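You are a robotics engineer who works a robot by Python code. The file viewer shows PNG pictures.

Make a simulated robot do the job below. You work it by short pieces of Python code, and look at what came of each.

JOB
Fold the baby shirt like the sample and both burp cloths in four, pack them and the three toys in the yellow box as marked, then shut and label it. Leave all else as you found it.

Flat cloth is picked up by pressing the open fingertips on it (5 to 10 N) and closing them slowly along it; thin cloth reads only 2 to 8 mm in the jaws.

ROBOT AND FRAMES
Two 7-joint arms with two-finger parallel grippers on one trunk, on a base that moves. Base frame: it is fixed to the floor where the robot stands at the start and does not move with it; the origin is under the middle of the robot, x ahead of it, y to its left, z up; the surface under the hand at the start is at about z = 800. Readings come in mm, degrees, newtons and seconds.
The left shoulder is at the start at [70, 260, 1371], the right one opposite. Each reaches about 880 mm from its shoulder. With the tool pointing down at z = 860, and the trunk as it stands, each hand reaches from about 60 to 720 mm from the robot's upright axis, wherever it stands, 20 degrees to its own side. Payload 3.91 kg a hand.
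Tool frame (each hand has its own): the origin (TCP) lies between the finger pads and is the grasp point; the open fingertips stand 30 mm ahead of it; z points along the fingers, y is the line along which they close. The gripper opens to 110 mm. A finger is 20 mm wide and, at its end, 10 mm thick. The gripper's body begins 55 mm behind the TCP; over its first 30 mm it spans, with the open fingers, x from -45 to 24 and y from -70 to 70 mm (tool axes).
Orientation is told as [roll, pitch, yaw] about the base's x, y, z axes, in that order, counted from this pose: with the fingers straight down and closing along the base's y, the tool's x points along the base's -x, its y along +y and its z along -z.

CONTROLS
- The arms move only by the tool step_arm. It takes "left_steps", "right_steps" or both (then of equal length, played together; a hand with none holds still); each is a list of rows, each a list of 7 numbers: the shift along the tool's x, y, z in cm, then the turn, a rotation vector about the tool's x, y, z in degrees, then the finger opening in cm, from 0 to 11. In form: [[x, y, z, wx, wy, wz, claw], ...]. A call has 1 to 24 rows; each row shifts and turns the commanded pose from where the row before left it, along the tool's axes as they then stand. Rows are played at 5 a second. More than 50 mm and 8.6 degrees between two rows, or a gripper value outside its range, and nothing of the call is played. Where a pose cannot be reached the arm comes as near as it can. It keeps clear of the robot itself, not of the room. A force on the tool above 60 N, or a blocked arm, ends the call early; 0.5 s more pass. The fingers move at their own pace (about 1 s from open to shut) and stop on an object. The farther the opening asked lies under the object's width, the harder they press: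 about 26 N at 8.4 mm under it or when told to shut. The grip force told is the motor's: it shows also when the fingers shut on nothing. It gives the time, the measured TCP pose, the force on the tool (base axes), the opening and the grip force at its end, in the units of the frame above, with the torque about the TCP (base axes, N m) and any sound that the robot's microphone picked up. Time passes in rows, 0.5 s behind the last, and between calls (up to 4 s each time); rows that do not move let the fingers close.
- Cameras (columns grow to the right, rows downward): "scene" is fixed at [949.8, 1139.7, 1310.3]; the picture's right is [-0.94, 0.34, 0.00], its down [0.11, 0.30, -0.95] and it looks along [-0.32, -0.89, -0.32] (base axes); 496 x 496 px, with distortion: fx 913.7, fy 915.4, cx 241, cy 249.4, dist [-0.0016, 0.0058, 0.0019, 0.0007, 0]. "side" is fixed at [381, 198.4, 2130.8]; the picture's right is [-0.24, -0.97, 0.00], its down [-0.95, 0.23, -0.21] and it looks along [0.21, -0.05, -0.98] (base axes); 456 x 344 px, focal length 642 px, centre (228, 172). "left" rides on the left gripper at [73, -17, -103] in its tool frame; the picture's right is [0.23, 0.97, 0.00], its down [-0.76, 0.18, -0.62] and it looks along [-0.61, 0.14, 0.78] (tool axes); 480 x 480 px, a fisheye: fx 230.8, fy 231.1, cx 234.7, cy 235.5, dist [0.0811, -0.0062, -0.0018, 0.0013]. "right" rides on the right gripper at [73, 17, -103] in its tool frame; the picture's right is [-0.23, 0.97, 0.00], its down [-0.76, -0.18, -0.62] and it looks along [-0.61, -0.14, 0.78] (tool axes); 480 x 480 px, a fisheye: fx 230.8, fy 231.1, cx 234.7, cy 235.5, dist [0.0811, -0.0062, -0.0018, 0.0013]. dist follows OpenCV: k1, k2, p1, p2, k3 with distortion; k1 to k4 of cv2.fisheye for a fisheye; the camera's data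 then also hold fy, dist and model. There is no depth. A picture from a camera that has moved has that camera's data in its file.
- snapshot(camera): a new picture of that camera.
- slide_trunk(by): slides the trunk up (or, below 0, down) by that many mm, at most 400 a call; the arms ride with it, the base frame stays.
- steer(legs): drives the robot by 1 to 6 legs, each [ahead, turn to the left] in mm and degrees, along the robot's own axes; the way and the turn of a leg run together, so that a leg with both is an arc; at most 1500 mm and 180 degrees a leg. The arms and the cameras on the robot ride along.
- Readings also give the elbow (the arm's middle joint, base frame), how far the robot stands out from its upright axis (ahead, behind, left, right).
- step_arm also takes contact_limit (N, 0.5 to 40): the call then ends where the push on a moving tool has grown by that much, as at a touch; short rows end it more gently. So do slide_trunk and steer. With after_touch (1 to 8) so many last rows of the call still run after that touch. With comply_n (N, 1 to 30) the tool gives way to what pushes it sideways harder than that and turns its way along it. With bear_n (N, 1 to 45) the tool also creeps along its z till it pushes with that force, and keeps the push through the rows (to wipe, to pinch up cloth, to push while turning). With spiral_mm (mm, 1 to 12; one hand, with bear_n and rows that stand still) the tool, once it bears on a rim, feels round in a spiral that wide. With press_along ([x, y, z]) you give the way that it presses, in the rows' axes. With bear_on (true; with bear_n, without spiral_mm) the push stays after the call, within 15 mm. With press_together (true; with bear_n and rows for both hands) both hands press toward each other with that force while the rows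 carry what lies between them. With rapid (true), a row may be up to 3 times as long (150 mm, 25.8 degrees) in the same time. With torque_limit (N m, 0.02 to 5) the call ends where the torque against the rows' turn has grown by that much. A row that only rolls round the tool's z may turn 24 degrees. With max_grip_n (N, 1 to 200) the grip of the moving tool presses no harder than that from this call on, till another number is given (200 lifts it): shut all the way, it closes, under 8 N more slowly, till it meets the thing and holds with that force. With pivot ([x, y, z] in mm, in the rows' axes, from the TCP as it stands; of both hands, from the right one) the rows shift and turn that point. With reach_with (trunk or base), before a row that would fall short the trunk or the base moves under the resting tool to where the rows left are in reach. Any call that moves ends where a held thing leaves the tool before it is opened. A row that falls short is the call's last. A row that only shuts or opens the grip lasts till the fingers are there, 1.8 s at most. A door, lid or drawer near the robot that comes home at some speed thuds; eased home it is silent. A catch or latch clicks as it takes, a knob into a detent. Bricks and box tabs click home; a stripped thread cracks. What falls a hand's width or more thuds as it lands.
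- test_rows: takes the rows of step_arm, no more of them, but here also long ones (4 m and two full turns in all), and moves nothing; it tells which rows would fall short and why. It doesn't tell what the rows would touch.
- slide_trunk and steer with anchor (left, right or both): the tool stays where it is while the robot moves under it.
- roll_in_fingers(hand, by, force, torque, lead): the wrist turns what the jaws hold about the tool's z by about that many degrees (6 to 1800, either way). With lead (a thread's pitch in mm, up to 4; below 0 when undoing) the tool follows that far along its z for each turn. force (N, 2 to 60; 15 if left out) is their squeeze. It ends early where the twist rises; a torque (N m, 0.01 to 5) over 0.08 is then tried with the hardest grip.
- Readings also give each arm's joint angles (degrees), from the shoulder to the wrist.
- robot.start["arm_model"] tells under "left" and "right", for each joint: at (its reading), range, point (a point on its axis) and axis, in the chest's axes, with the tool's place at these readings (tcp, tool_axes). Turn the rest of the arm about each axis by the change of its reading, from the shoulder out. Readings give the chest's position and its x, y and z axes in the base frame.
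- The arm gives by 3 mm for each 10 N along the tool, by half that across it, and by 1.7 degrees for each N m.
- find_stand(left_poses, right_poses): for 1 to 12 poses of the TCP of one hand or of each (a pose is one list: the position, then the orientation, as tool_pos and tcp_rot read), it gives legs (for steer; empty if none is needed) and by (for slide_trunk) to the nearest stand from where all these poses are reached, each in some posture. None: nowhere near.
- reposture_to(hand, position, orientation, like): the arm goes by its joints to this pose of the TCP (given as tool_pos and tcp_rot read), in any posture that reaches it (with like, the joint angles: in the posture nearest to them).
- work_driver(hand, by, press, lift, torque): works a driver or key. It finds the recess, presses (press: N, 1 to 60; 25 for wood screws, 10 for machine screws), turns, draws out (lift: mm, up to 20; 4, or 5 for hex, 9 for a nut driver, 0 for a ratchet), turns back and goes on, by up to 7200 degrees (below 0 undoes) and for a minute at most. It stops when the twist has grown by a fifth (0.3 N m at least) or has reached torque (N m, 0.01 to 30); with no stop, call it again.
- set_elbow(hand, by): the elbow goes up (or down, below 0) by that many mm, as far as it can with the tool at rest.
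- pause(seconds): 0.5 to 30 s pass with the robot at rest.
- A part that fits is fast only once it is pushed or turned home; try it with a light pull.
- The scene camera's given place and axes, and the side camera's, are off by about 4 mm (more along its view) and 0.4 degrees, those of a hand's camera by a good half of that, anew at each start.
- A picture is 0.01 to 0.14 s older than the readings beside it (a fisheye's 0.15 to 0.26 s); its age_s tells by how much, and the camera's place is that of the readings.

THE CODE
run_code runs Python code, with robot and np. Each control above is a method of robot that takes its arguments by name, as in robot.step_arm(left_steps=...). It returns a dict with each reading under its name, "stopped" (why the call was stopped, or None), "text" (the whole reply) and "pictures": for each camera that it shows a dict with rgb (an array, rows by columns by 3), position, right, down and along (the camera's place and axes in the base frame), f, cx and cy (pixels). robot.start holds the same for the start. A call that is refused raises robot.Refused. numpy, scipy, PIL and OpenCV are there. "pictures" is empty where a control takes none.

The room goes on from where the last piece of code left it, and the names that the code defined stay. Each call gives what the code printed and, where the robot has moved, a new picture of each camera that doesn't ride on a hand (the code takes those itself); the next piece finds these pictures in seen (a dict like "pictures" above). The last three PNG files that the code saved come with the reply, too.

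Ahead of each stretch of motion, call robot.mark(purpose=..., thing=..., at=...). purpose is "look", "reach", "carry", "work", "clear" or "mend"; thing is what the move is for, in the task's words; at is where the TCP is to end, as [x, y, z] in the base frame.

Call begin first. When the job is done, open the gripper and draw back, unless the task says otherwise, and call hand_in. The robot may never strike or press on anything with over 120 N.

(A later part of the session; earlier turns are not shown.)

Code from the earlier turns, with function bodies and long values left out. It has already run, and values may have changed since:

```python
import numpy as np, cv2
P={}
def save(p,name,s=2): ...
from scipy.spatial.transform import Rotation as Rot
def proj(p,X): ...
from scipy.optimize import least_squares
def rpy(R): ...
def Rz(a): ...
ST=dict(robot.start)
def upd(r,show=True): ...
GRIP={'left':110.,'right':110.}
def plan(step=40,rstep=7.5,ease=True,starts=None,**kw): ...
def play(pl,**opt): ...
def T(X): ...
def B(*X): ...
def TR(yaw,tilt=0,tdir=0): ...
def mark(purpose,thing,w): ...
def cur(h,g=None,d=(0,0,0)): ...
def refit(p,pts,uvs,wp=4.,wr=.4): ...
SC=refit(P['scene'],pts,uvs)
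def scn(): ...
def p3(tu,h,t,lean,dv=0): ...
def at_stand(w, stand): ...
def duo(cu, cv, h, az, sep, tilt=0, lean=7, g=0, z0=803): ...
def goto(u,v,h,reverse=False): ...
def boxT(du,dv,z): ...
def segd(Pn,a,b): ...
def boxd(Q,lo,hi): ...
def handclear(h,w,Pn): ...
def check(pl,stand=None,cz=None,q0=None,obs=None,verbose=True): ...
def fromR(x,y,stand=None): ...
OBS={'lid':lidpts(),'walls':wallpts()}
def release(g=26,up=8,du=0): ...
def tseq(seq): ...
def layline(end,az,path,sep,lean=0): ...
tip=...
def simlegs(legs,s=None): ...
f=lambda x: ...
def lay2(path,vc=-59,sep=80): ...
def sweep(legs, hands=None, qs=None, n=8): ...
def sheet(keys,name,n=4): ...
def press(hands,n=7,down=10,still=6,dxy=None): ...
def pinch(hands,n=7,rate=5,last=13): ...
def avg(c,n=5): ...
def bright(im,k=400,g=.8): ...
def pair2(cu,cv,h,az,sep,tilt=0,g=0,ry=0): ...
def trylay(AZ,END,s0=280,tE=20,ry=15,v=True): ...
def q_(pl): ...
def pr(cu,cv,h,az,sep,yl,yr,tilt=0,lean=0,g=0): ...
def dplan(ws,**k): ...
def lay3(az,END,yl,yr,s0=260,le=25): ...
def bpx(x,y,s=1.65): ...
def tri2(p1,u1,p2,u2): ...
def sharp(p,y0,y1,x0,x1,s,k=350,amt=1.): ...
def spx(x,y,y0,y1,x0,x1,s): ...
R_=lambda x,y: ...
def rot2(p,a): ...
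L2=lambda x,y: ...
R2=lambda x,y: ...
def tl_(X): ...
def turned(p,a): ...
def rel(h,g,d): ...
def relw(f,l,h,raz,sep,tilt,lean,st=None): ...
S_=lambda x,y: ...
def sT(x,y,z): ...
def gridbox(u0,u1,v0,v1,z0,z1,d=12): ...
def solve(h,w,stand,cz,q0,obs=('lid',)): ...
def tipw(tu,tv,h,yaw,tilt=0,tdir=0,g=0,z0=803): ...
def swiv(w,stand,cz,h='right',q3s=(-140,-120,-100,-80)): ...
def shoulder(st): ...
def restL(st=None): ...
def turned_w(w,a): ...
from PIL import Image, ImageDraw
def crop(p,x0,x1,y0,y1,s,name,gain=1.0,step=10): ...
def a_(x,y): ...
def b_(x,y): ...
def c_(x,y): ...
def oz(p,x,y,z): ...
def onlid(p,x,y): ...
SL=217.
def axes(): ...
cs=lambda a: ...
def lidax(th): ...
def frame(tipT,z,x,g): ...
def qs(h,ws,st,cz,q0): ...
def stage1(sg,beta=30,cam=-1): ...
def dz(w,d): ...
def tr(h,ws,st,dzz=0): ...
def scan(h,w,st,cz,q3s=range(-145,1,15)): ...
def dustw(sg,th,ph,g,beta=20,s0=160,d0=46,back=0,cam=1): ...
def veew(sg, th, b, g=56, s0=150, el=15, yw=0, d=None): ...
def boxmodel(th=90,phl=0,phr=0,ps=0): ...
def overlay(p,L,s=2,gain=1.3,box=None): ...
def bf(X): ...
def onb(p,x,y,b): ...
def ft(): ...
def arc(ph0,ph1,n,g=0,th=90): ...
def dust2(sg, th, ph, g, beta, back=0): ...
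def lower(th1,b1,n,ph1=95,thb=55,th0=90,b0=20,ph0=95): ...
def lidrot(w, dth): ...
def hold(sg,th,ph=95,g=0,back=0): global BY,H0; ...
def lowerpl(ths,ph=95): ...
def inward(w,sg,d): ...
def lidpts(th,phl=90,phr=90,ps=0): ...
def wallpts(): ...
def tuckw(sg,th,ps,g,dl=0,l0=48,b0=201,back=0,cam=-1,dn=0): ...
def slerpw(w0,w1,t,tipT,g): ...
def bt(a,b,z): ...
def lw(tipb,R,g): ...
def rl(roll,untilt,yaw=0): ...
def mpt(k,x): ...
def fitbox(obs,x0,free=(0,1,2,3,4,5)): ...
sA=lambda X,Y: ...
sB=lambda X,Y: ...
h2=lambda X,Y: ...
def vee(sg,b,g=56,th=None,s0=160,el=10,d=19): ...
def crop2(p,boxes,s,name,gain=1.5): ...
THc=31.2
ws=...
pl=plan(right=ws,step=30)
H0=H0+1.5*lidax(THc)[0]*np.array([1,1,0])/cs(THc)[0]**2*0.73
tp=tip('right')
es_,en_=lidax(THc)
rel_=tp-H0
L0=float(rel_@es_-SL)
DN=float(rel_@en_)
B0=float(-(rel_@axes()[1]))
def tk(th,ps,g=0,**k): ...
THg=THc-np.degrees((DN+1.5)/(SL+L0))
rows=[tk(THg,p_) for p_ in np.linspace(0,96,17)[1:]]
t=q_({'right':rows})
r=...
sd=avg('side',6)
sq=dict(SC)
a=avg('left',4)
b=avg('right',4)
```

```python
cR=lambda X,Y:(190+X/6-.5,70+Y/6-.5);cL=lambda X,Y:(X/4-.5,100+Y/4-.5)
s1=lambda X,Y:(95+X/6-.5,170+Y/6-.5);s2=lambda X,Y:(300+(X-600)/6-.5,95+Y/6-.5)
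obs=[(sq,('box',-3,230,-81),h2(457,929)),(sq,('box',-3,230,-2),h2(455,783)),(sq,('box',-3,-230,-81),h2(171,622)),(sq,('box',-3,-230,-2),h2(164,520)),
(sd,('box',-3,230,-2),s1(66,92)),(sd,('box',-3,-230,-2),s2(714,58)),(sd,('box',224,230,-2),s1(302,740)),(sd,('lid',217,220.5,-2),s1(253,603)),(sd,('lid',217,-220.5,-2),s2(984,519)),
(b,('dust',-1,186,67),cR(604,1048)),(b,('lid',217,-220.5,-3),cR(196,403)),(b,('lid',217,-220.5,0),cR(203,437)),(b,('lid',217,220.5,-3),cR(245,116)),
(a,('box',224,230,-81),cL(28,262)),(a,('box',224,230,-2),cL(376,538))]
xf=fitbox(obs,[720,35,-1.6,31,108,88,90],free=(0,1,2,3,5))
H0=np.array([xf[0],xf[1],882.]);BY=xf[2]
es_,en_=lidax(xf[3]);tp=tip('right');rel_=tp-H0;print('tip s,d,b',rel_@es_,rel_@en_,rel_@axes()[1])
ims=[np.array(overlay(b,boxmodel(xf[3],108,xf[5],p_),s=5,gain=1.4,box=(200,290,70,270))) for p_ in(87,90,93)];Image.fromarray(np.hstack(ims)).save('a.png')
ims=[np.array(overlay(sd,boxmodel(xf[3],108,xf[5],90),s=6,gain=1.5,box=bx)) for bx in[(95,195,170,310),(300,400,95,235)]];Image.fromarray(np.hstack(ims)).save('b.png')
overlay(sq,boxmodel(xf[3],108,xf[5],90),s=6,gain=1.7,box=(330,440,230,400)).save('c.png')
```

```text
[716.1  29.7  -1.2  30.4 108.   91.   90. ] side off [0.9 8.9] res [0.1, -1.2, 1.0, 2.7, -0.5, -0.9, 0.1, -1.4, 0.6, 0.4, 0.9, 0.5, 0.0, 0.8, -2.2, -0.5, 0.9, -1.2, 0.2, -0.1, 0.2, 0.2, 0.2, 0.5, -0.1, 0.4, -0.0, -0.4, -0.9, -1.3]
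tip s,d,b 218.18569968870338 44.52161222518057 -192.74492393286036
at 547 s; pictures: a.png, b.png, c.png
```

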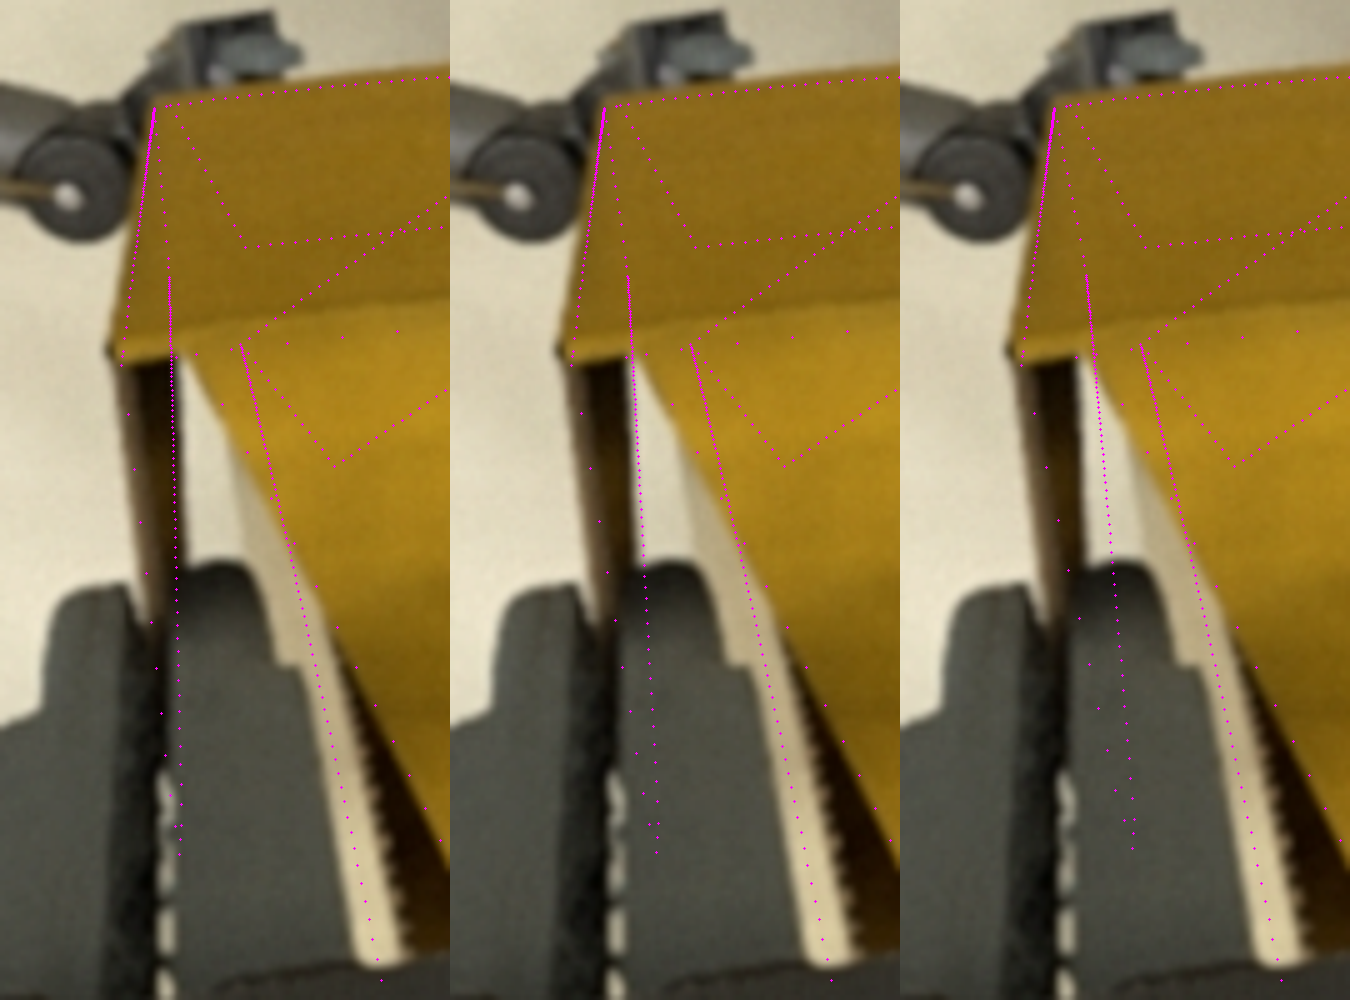

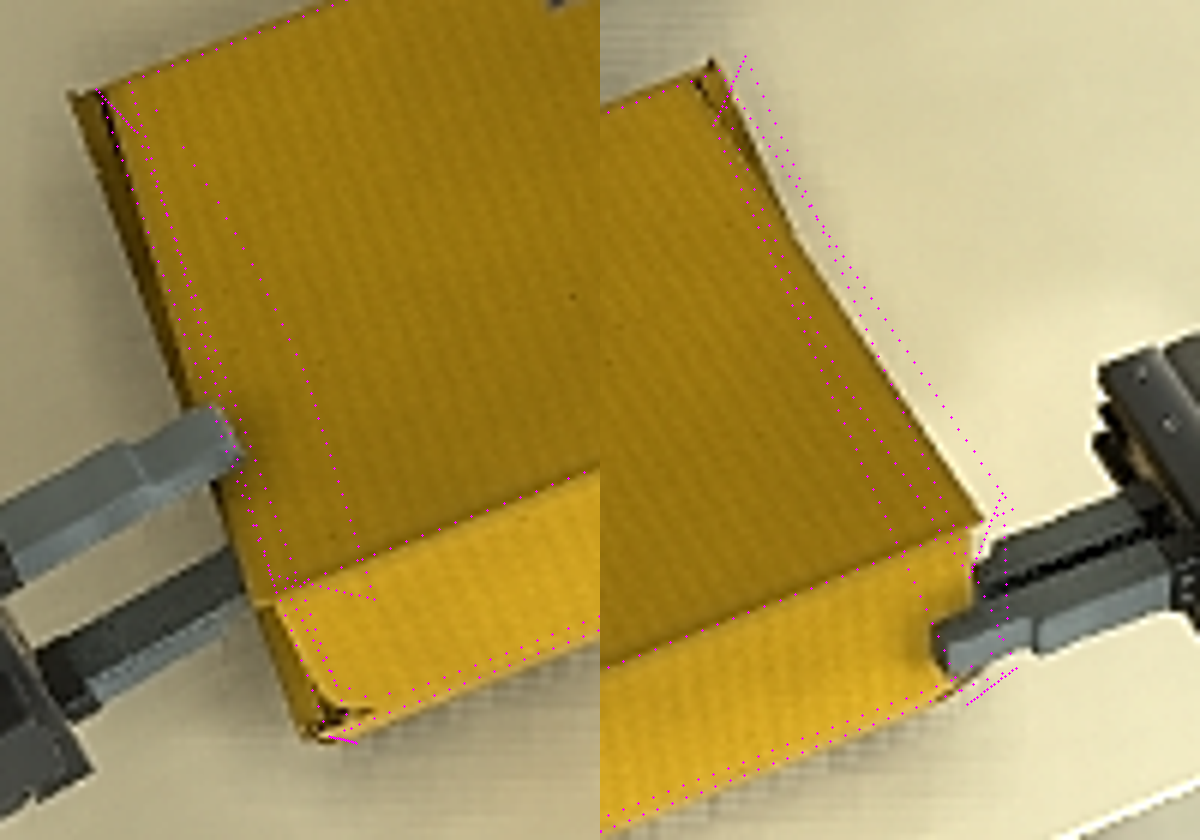

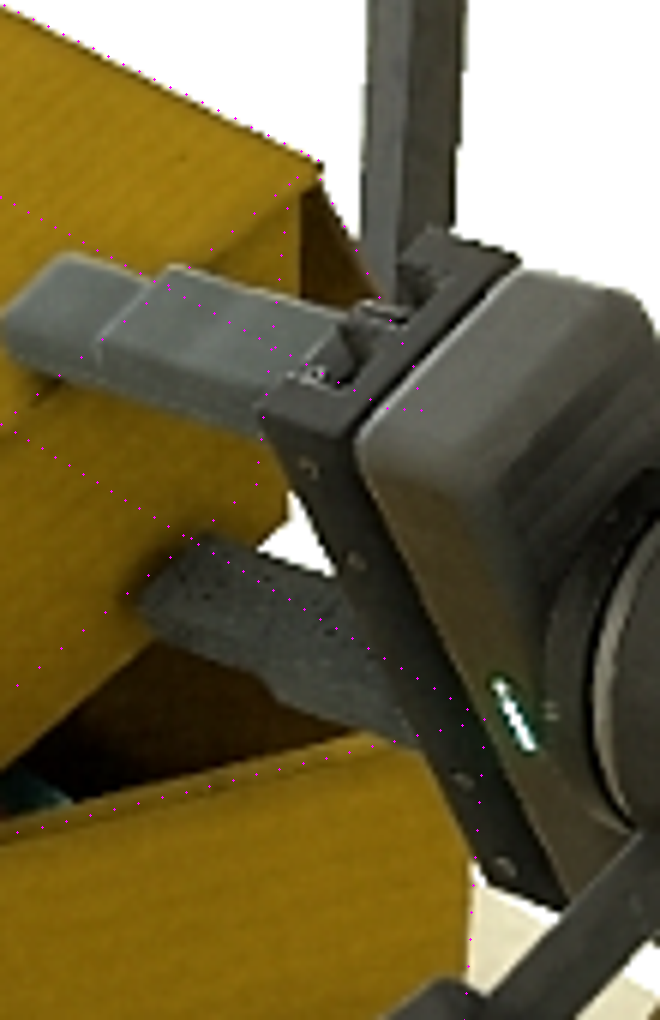

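```python
THf=xf[3];Wg=cur('right',0)
def rotw(w,o,deg):
    # turn about an axis parallel to the hinge; deg>0 in the closing sense
    Q=Rot.from_rotvec(-B(*axes()[1])*np.radians(deg)).as_matrix();o=B(*o);return (Q@(w[0]-o)+o,Q@w[1],w[2])
def tk2(th,dps,w=None,th0=None):
    th0=THf if th0 is None else th0
    return rotw(rotw(w or Wg,H0+SL*lidax(th0)[0],dps),H0,th0-th)
wL=cur('left');out=(wL[0]-48*wL[1][:,2],wL[1],50)
hovL=(lambda R:(B(*bt(186,70,120))-30*R[:,2],R,0))(TR(-65,15,-65))
pl0=plan(left=[out],step=25);
wl=[slerpw(wL,hovL,.25,bt(165,262,135),35),slerpw(wL,hovL,.6,bt(180,200,165),15),slerpw(wL,hovL,.9,bt(186,110,145),3),hovL]
pl1=plan(left=wl,starts={'left':out},rstep=8.3);n_=len(pl1['left'])
u_=np.clip(np.arange(1,n_+1)/(n_-2),0,1)
pl1['right']=[tk2(THf+(22-THf)*np.clip(x_*1.3-.3,0,1),13.5*np.clip(x_*1.6,0,1)) for x_ in u_]
OBS['lid']=lidpts(THf,ps=90);OBS['walls']=wallpts()
print(n_,[round(min(handclear('left',w,OBS['lid']).values())) for w in pl0['left']+pl1['left']])
t=q_({'left':pl0['left']+pl1['left'],'right':[Wg]*len(pl0['left'])+pl1['right']});print(t)
print(bf(T(pl1['right'][-1][0]+30*pl1['right'][-1][1][:,2])))
```

```text
14 [15, 39, 39, 39, 41, 44, 43, 39, 38, 42, 43, 41, 37, 32, 18, 8]
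every row is in reach
[ 208.95228553 -192.74492393   37.43230759]
at 547 s; pictures: scene, side
```

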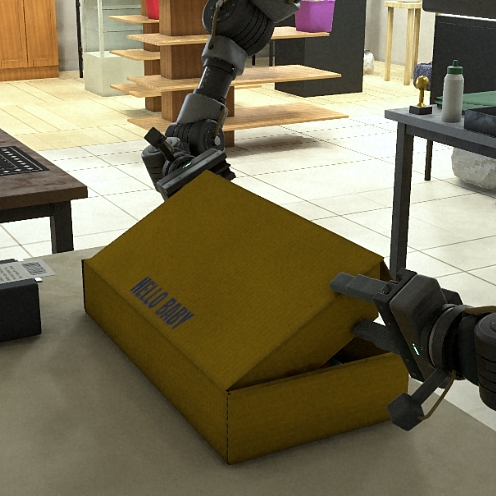

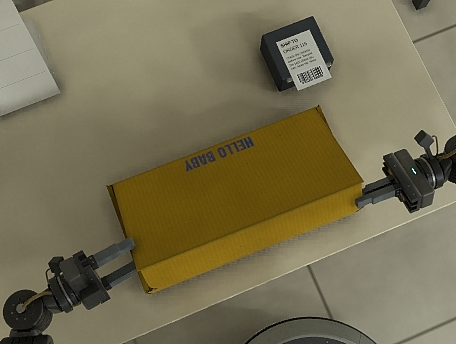

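```python
mark('clear','lid of the yellow box',out)
r=play(pl0);print(ft())
if not r['stopped'] and ST['right_finger_gap']>1.5:
    mark('work','tuck flap of the lid',pl1['right'][-1])
    r=play(pl1);print(ft())
sd=avg('side',5);sq=dict(SC);sq['rgb']=avg('scene',6)['rgb'];a=avg('left',4);b=avg('right',4)
P['s132']=sd;P['sc132']=sq;P['l132']=a;P['r132']=b
crop(b,190,330,70,270,5,'a.png',1.4)
save(a,'left.png',2)
crop(sq,340,440,270,400,8,'c.png',1.7)
```

```text
t 547.5 stopped: None base [31.2, 27.5, 6.3] chest [31.9, 30.2, 1387.6]
  left [505.7, 402.8, 949.1] [84.5, -28.3, -161.5] F [0.1, -0.5, -0.6] gap 51.0 0.1 q [43, 43, -101, 46, 47, 72, 21] el [243.0, 552.0, 1166.0]
  right [522.8, -109.7, 954.3] [-90.7, 64.7, -174.0] F [-0.5, -2.3, 1.5] gap 2.4 25.9 q [48, 40, -111, 64, 37, 63, -87] el [378.0, -414.0, 1174.0]
  > left joints allow a turn about the tool's z of: [210.0, -250.0]
{'left': ([-0.0, -0.5, -0.6], [0.01, 0.001, 0.0]), 'right': ([0.8, -2.2, 1.5], [0.08, 0.464, -0.23])}
t 551.0 stopped: None base [31.2, 27.5, 6.3] chest [31.7, 29.9, 1386.5]
  left [505.8, 188.0, 1032.1] [-0.1, -14.8, -56.2] F [0.2, 0.2, -0.1] gap 0.2 0.1 q [94, 21, -118, 109, -50, -10, 111] el [420.0, 448.0, 1397.0]
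  right [524.8, -110.8, 919.0] [-95.9, 86.7, -178.6] F [-0.8, -2.6, 1.7] gap 2.4 26.2 q [43, 33, -107, 50, 44, 70, -102] el [367.0, -378.0, 1136.0]
  > left joints allow a turn about the tool's z of: [290.0, -60.0]
  > right joints allow a turn about the tool's z of: [360.0, -100.0]
{'left': ([-0.2, 0.2, -0.1], [0.015, 0.042, -0.01]), 'right': ([1.1, -2.5, 1.7], [0.431, 0.481, -0.06])}
at 551 s; pictures: scene, side, a.png, left.png, c.png
```

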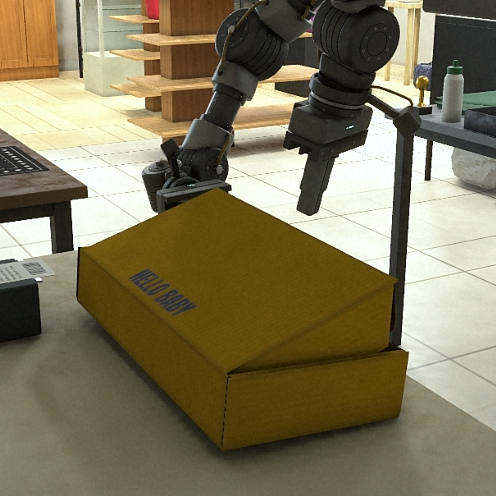

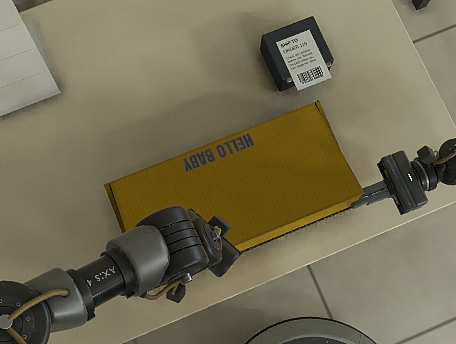

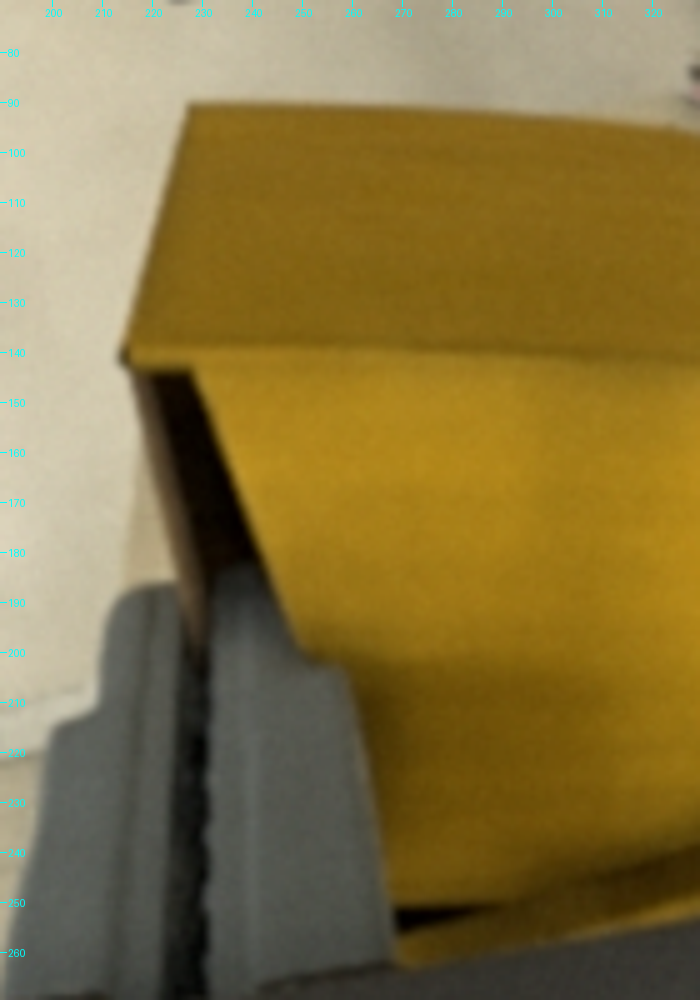

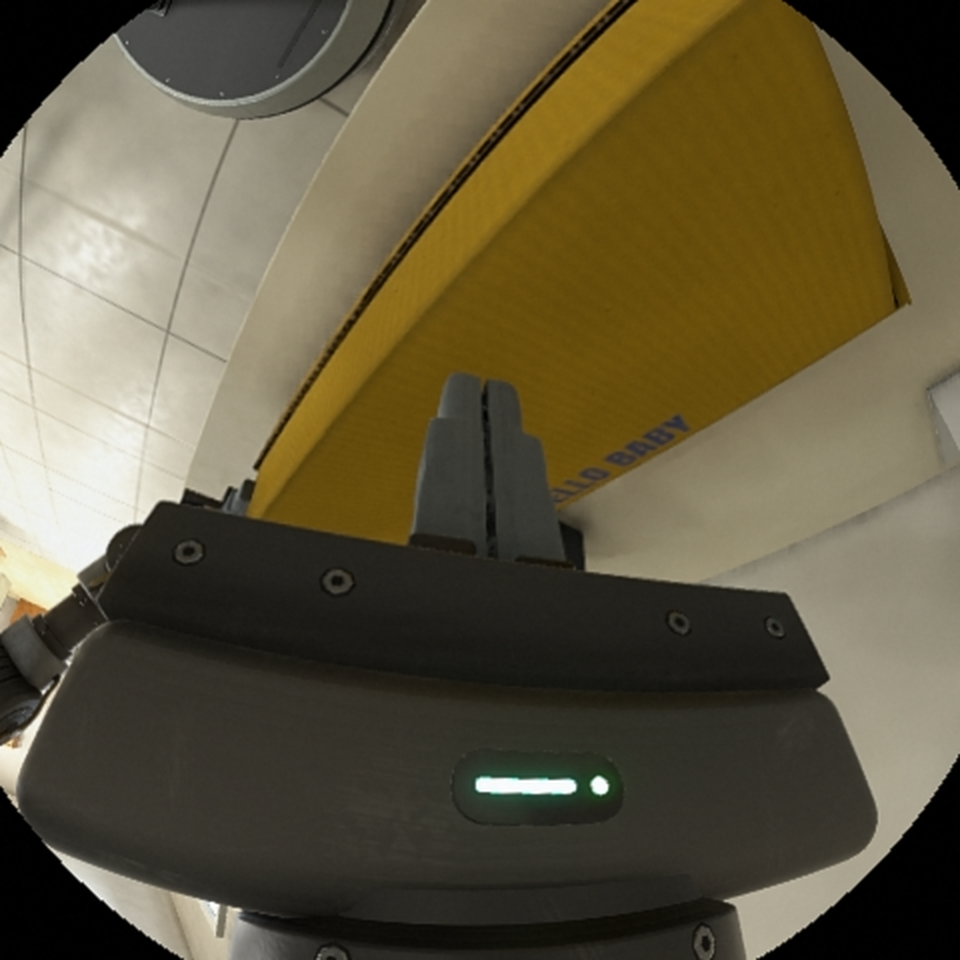

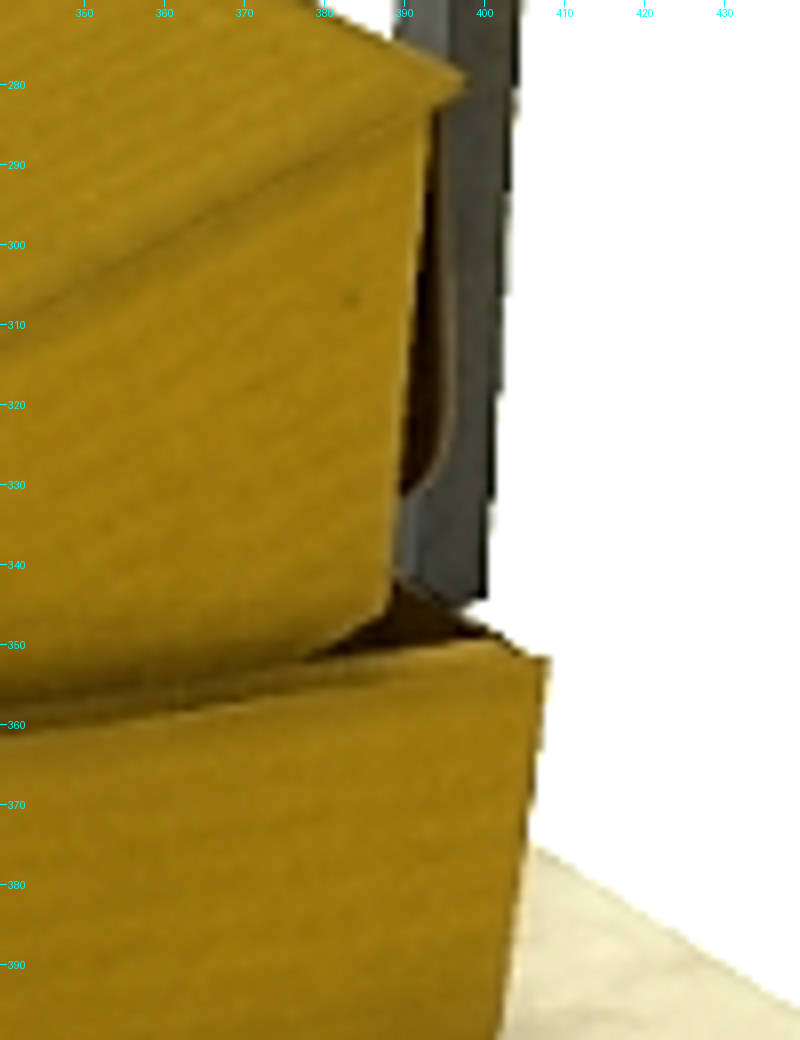

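```python
c5=lambda X,Y:(190+X/5-.5,70+Y/5-.5)
for bb in(-216,-212):
    L1=onb(b,*c5(135,347),bb-4);L2=onb(b,*c5(690,358),bb-4);F1=onb(b,*c5(131,375),bb);F2=onb(b,*c5(185,610),bb)
    dl=L1-L2;df=F2-F1;th_=np.degrees(np.arctan2(dl[2],dl[0]));fa=np.degrees(np.arctan2(df[2],df[0]));print(L1,L2,F1,F2,'theta',th_.round(1),'flap',fa.round(1),'psi',(th_-fa).round(1))
print('left cam',bf(T(a['position'])).round())
crop(a,170,330,0,150,7,'a.png',1.5)
crop(sq,60,430,180,470,3,'b.png',1.7,20)
crop(sd,240,380,175,260,8,'c.png',1.6)
```

```text
[ 203.9 -220.    83.9] [ 153.4 -220.    69.8] [ 205.7 -216.    80.5] [ 208.3 -216.    54.5] theta 15.6 flap -84.3 psi 99.9
[ 204.5 -216.    83. ] [ 152.  -216.    68.4] [ 206.3 -212.    79.5] [ 209.1 -212.    52.6] theta 15.5 flap -84.1 psi 99.6
left cam [248. 155. 231.]
at 551 s; pictures: a.png, b.png, c.png
```

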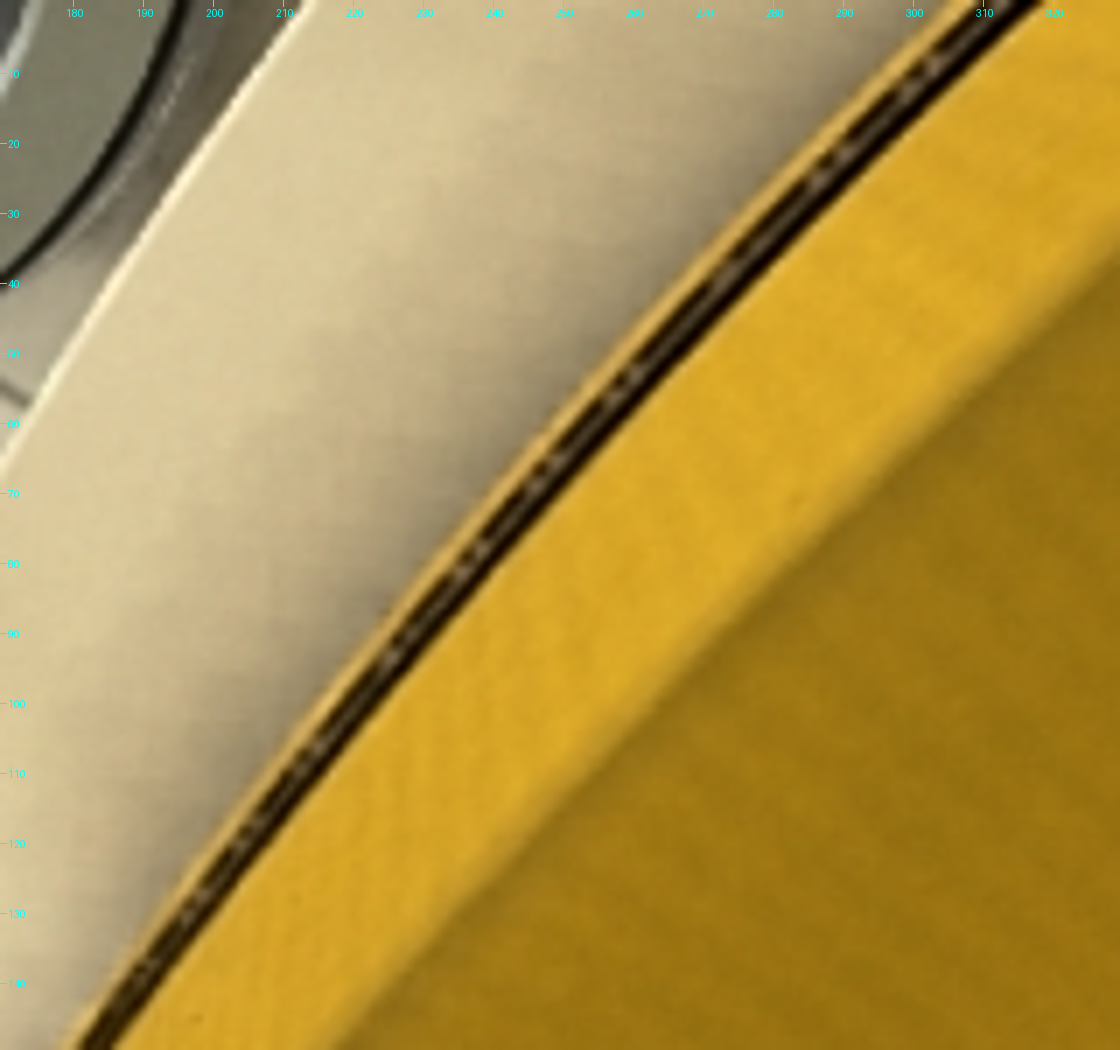

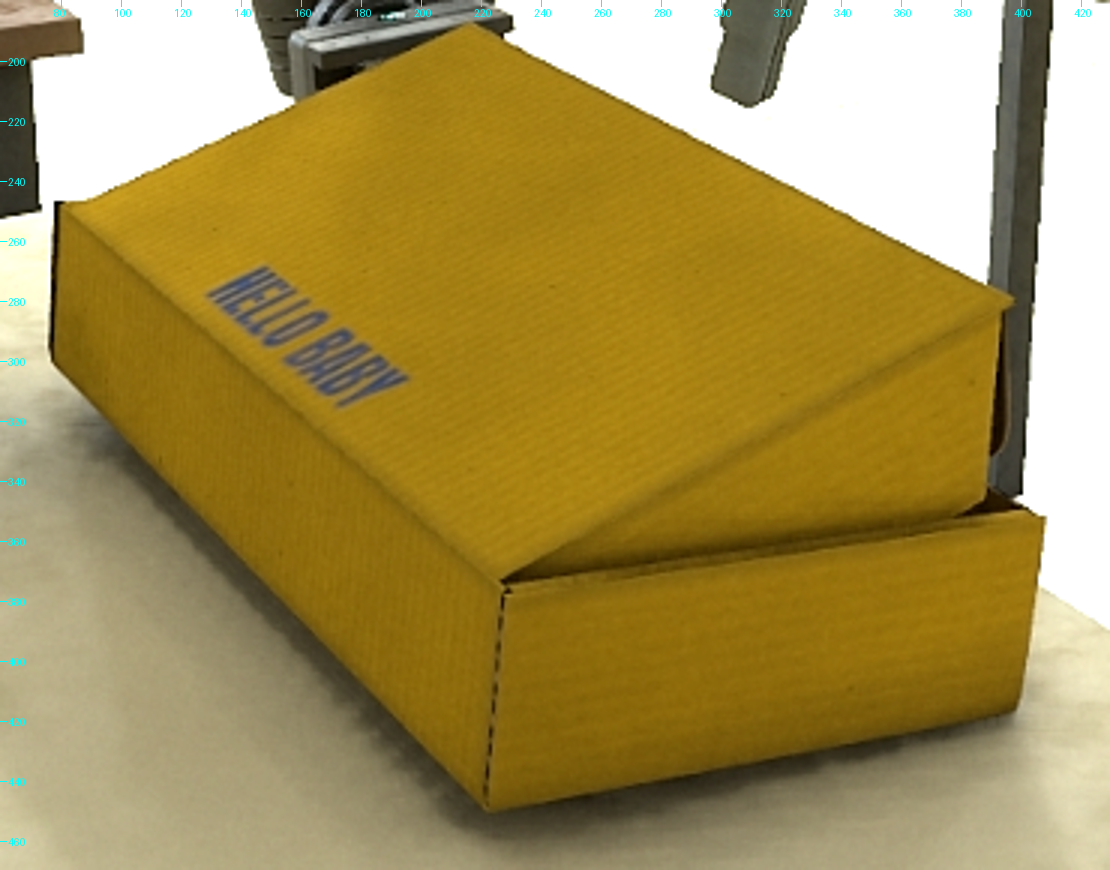

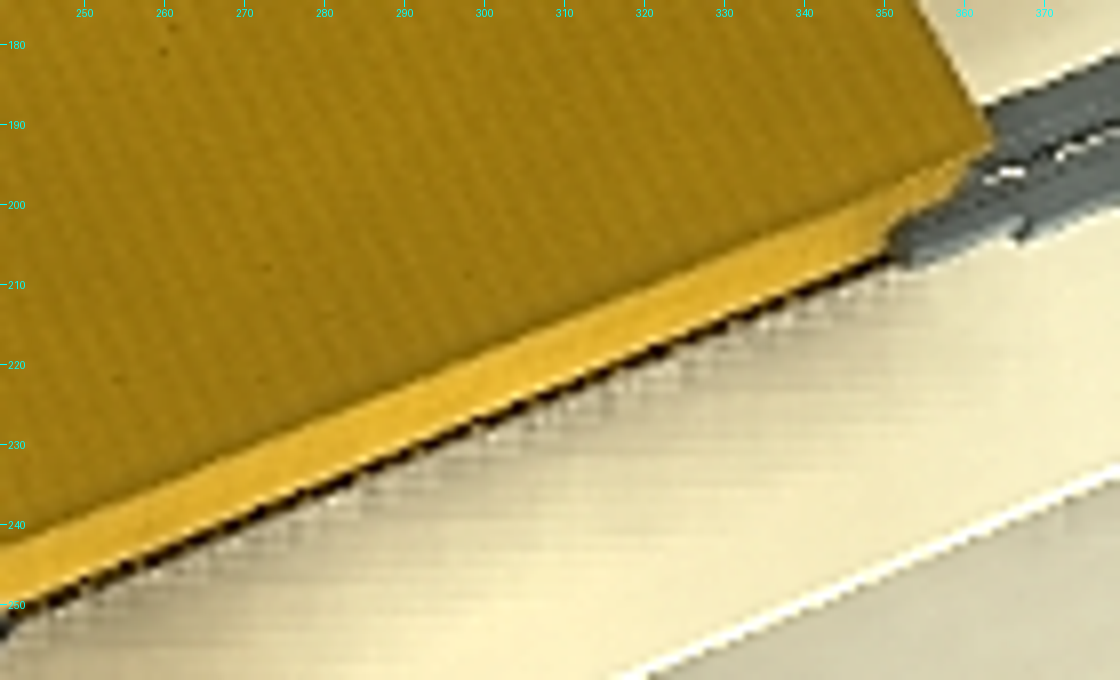

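```python
sC=lambda X,Y:(60+X/3-.5,180+Y/3-.5)
def mpt2(k,x):
    # x: hinge u,v (untilted), yaw, lid angle to the base, psi, tilt about the front bottom edge
    X=mpt(k,[x[0],x[1],x[2],x[3],90,90,x[4]]);F=mpt(('box',224,0,-81),[x[0],x[1],x[2],0,0,0,0])
    return Rot.from_rotvec(-(Rz(x[2])@np.array([0,1.,0]))*np.radians(x[5])).as_matrix()@(X-F)+F
ob=[(sq,('box',-3,230,-81),sC(488,811)),(sq,('box',-3,230,-2),sC(503,590)),(sq,('box',224,230,-81),sC(1016,709)),(sq,('box',224,230,-2),sC(1045,518)),(sq,('box',-3,-230,-81),sC(51,358)),(sq,('box',-3,-230,-2),sC(53,203)),(sq,('lid',218,220.5,-1),sC(1014,299)),(sq,('lid',218,-220.5,-3),sC(472,22)),(sq,('dust',1,186,67),sC(985,500)),
(b,('lid',217,-220.5,-3),c5(135,347)),(b,('lid',217,220.5,-3),c5(190,103)),(a,('box',-3,230,-2),h2(912,303))]
def f_(y): x=np.r_[y[:4],100,y[4]];return np.concatenate([(proj(p,B(*mpt2(k,x)))-px)*(.5 if p.get('model')=='fisheye' else 1) for p,k,px in ob])
s_=least_squares(f_,[720,32,-1.3,22,4]);print(s_.x.round(2),s_.fun.round(1));xt=np.r_[s_.x[:4],100,s_.x[4]]
print('tip',bf(mpt2(('tuck',71,0,-3),xt)).round(1),'rim in',bf(mpt2(('box',221,0,-2),xt)).round(1),'hinge',bf(mpt2(('box',0,0,0),xt)).round(1))
from scipy.ndimage import map_coordinates
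a8=avg('left',8);g_=a8['rgb'].astype(float)
for bb in(190,130,70,-100):
    aa=np.arange(208,232,1.);U=proj(a8,np.array([B(*bt(x_,bb,-2)) for x_ in aa]))
    print(bb,[int(map_coordinates(g_[...,0],[[v_],[u_]],order=1)[0]) for u_,v_ in U])
print(aa)
```

```text
[728.21  33.69  -0.91  21.12   5.29] [-1.1 -0.7  0.2  1.2  1.8  0.5  1.6 -0.7  0.1 -0.3  1.4 -1.5  1.2  1.1
 -0.9 -1.4 -2.6 -1.2  1.2  0.6  1.1 -0.1 -0.4  0.2]
tip [215.4   3.2   9.2] rim in [216.3   3.2  -2.1] hinge [-3.6  4.2 20.3]
190 [146, 146, 146, 144, 144, 134, 52, 8, 38, 40, 33, 101, 144, 125, 0, 0, 0, 0, 0, 0, 0, 0, 0, 0]
130 [149, 150, 150, 150, 147, 98, 30, 30, 67, 74, 86, 130, 131, 109, 99, 100, 103, 107, 110, 114, 116, 118, 119, 122]
70 [144, 147, 150, 151, 126, 68, 27, 38, 39, 48, 104, 142, 128, 107, 103, 105, 107, 111, 114, 116, 118, 120, 122, 125]
-100 [158, 156, 141, 112, 72, 58, 59, 72, 97, 125, 135, 135, 129, 127, 129, 130, 132, 134, 136, 138, 139, 141, 143, 145]
[208. 209. 210. 211. 212. 213. 214. 215. 216. 217. 218. 219. 220. 221.
 222. 223. 224. 225. 226. 227. 228. 229. 230. 231.]
at 551 s; pictures: none, as the robot has not moved
```

```python
Hraised=mpt2(('box',0,0,0),xt);BY=-1.0
Wg2=cur('right',0);F0=ft()
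rows=[rotw(Wg2,Hraised,d_) for d_ in np.arange(0.75,5.3,0.75)]
print(bf(T(rows[-1][0]+30*rows[-1][1][:,2])).round(1),q_({'right':rows}))
mark('work','tuck flap of the lid',rows[-1])
r=play({'right':rows},contact_limit=4);print(ft());print(bf(tip('right')).round(1))
sq=dict(SC);sq['rgb']=avg('scene',6)['rgb'];a=avg('left',4);b=avg('right',4)
P['sc133']=sq;P['l133']=a;P['r133']=b
crop(b,190,330,70,270,5,'a.png',1.4)
crop(a,120,340,0,250,4,'b.png',1.5,20)
crop(sq,340,440,270,400,8,'c.png',1.7)
```

```text
[ 210.7 -192.3   17.6] every row is in reach
t 552.9 stopped: None base [31.2, 27.5, 6.3] chest [31.8, 30.1, 1386.5]
  left [505.8, 188.2, 1031.8] [-0.1, -14.9, -56.2] F [0.3, 0.3, 0.1] gap 0.2 0.0 q [94, 21, -118, 109, -50, -10, 111] el [420.0, 448.0, 1396.0]
  right [525.2, -110.9, 899.3] [100.0, 88.0, 17.2] F [-0.3, -3.5, 1.8] gap 2.4 25.4 q [39, 30, -102, 42, 44, 75, -106] el [357.0, -357.0, 1115.0]
  > right joints allow a turn about the tool's z of: [360.0, -90.0]
{'left': ([-0.3, 0.3, 0.1], [0.023, 0.054, -0.02]), 'right': ([0.8, -3.4, 1.8], [0.238, 0.476, -0.05])}
[ 209.6 -192.5   17.5]
at 553 s; pictures: scene, side, a.png, b.png, c.png
```

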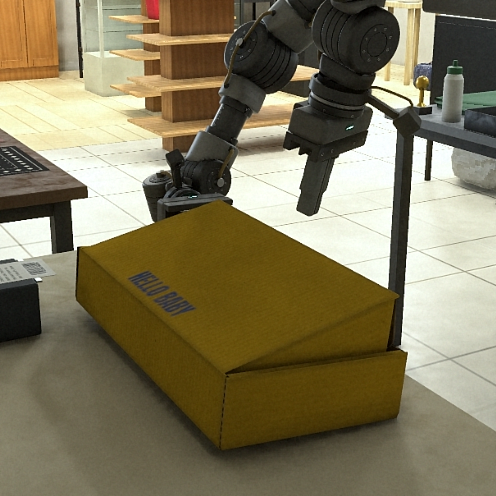

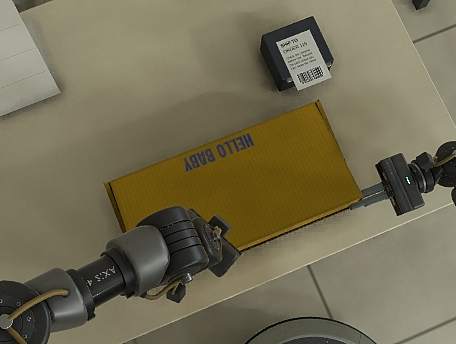

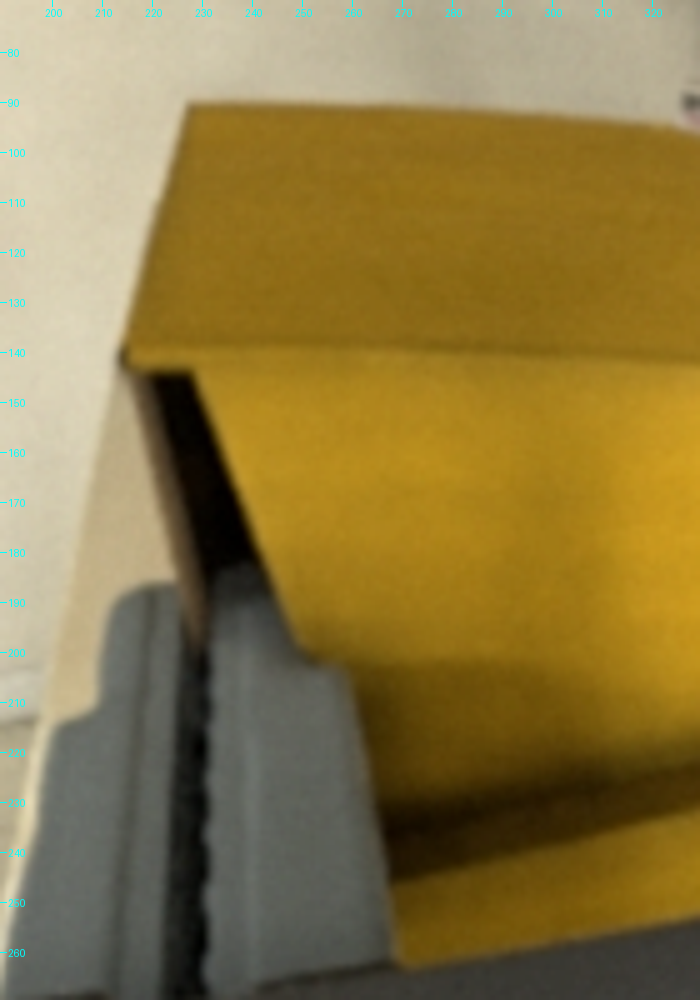

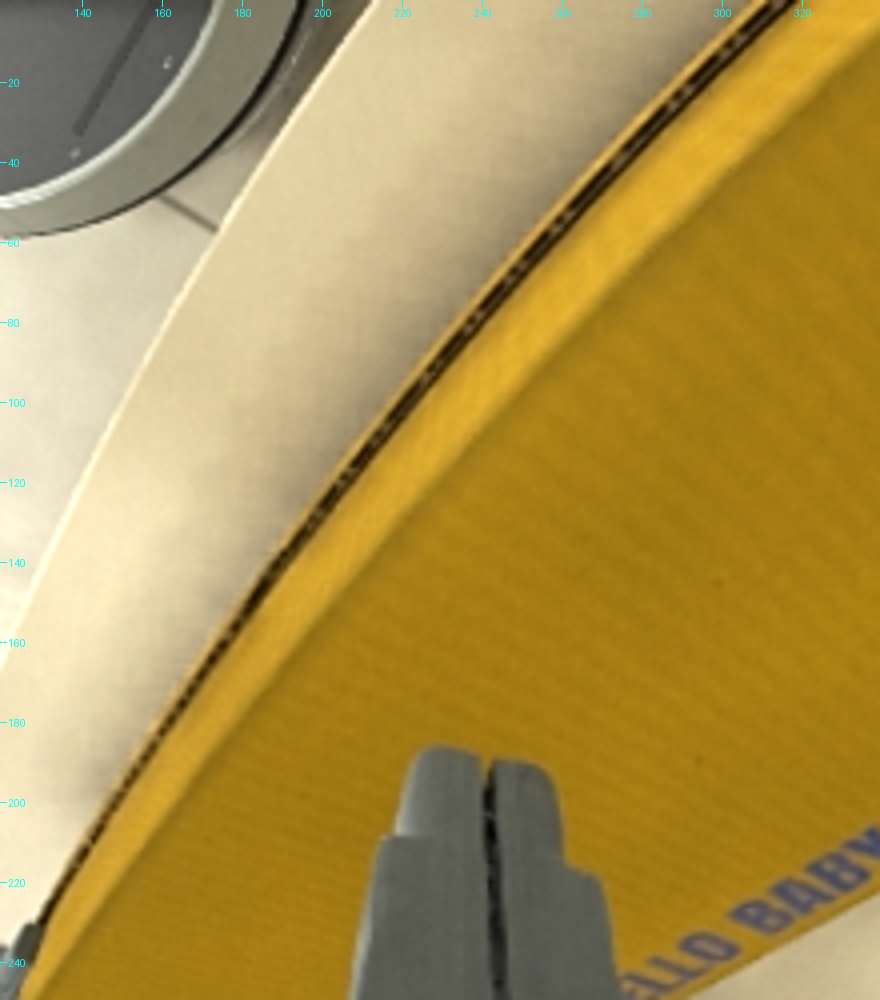

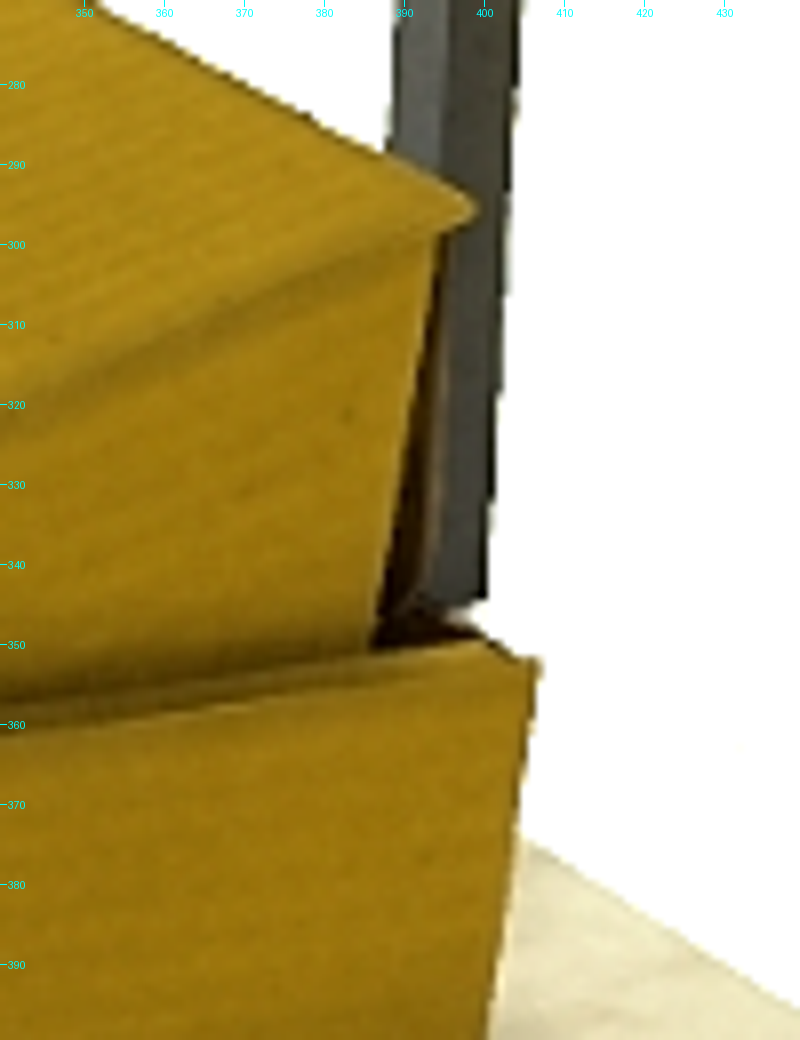

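```python
H0=np.array([xt[0],xt[1],882.]);BY=xt[2]
Fe=bt(224,0,-81)
w1=rotw(Wg2,Hraised,6.1);w2=rotw(Wg2,Hraised,6.9)
rr_=[w1,w2]+[rotw(w2,Fe,-t_) for t_ in(1.3,2.7,4.1,5.4)]
RL1=TR(-65,12,-65)
pl={'right':rr_};
wl0=cur('left');wl1=lw((186,45,66),RL1,0)
pl['left']=[slerpw(wl0,wl1,x_,tip('left')*(1-x_)+bt(186,45,66)*x_,0) for x_ in(.08,.25,.5,.75,.92,1.)]
print(q_(pl),bf(T(rr_[-1][0]+30*rr_[-1][1][:,2])).round(1))
mark('work','tuck flap of the lid',rr_[-1])
r=play(pl,contact_limit=6);print(ft());print(bf(tip('right')).round(1),bf(tip('left')).round(1))
sq=dict(SC);sq['rgb']=avg('scene',6)['rgb'];a=avg('left',4);b=avg('right',4)
P['sc134']=sq;P['l134']=a;P['r134']=b
crop(b,190,330,70,270,5,'a.png',1.4)
save(a,'left.png',1.6)
overlay(sq,boxmodel(14.3,90,90,99),s=3,gain=1.7,box=(60,430,150,480)).save('c.png')
```

```text
every row is in reach [ 214.2 -196.2   10.8]
t 556.5 stopped: None base [31.2, 27.5, 6.3] chest [32.1, 29.5, 1387.1]
  left [520.8, 167.7, 977.5] [0.0, -12.5, -56.2] F [0.3, 0.0, 0.0] gap 0.2 0.0 q [88, 15, -120, 98, -48, -10, 108] el [433.0, 409.0, 1359.0]
  right [533.0, -108.5, 893.1] [-102.1, 88.1, 175.2] F [-0.2, -3.4, 1.6] gap 2.2 25.7 q [38, 27, -98, 37, 40, 79, -105] el [358.0, -342.0, 1108.0]
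  > left joints allow a turn about the tool's z of: [290.0, -70.0]
  > right joints allow a turn about the tool's z of: [360.0, -80.0]
{'left': ([-0.3, -0.0, 0.0], [-0.007, 0.05, -0.02]), 'right': ([0.7, -3.3, 1.6], [0.24, 0.457, -0.16])}
[ 214.  -195.    11.3] [186.   44.5  66.2]
at 557 s; pictures: scene, side, a.png, left.png, c.png
```

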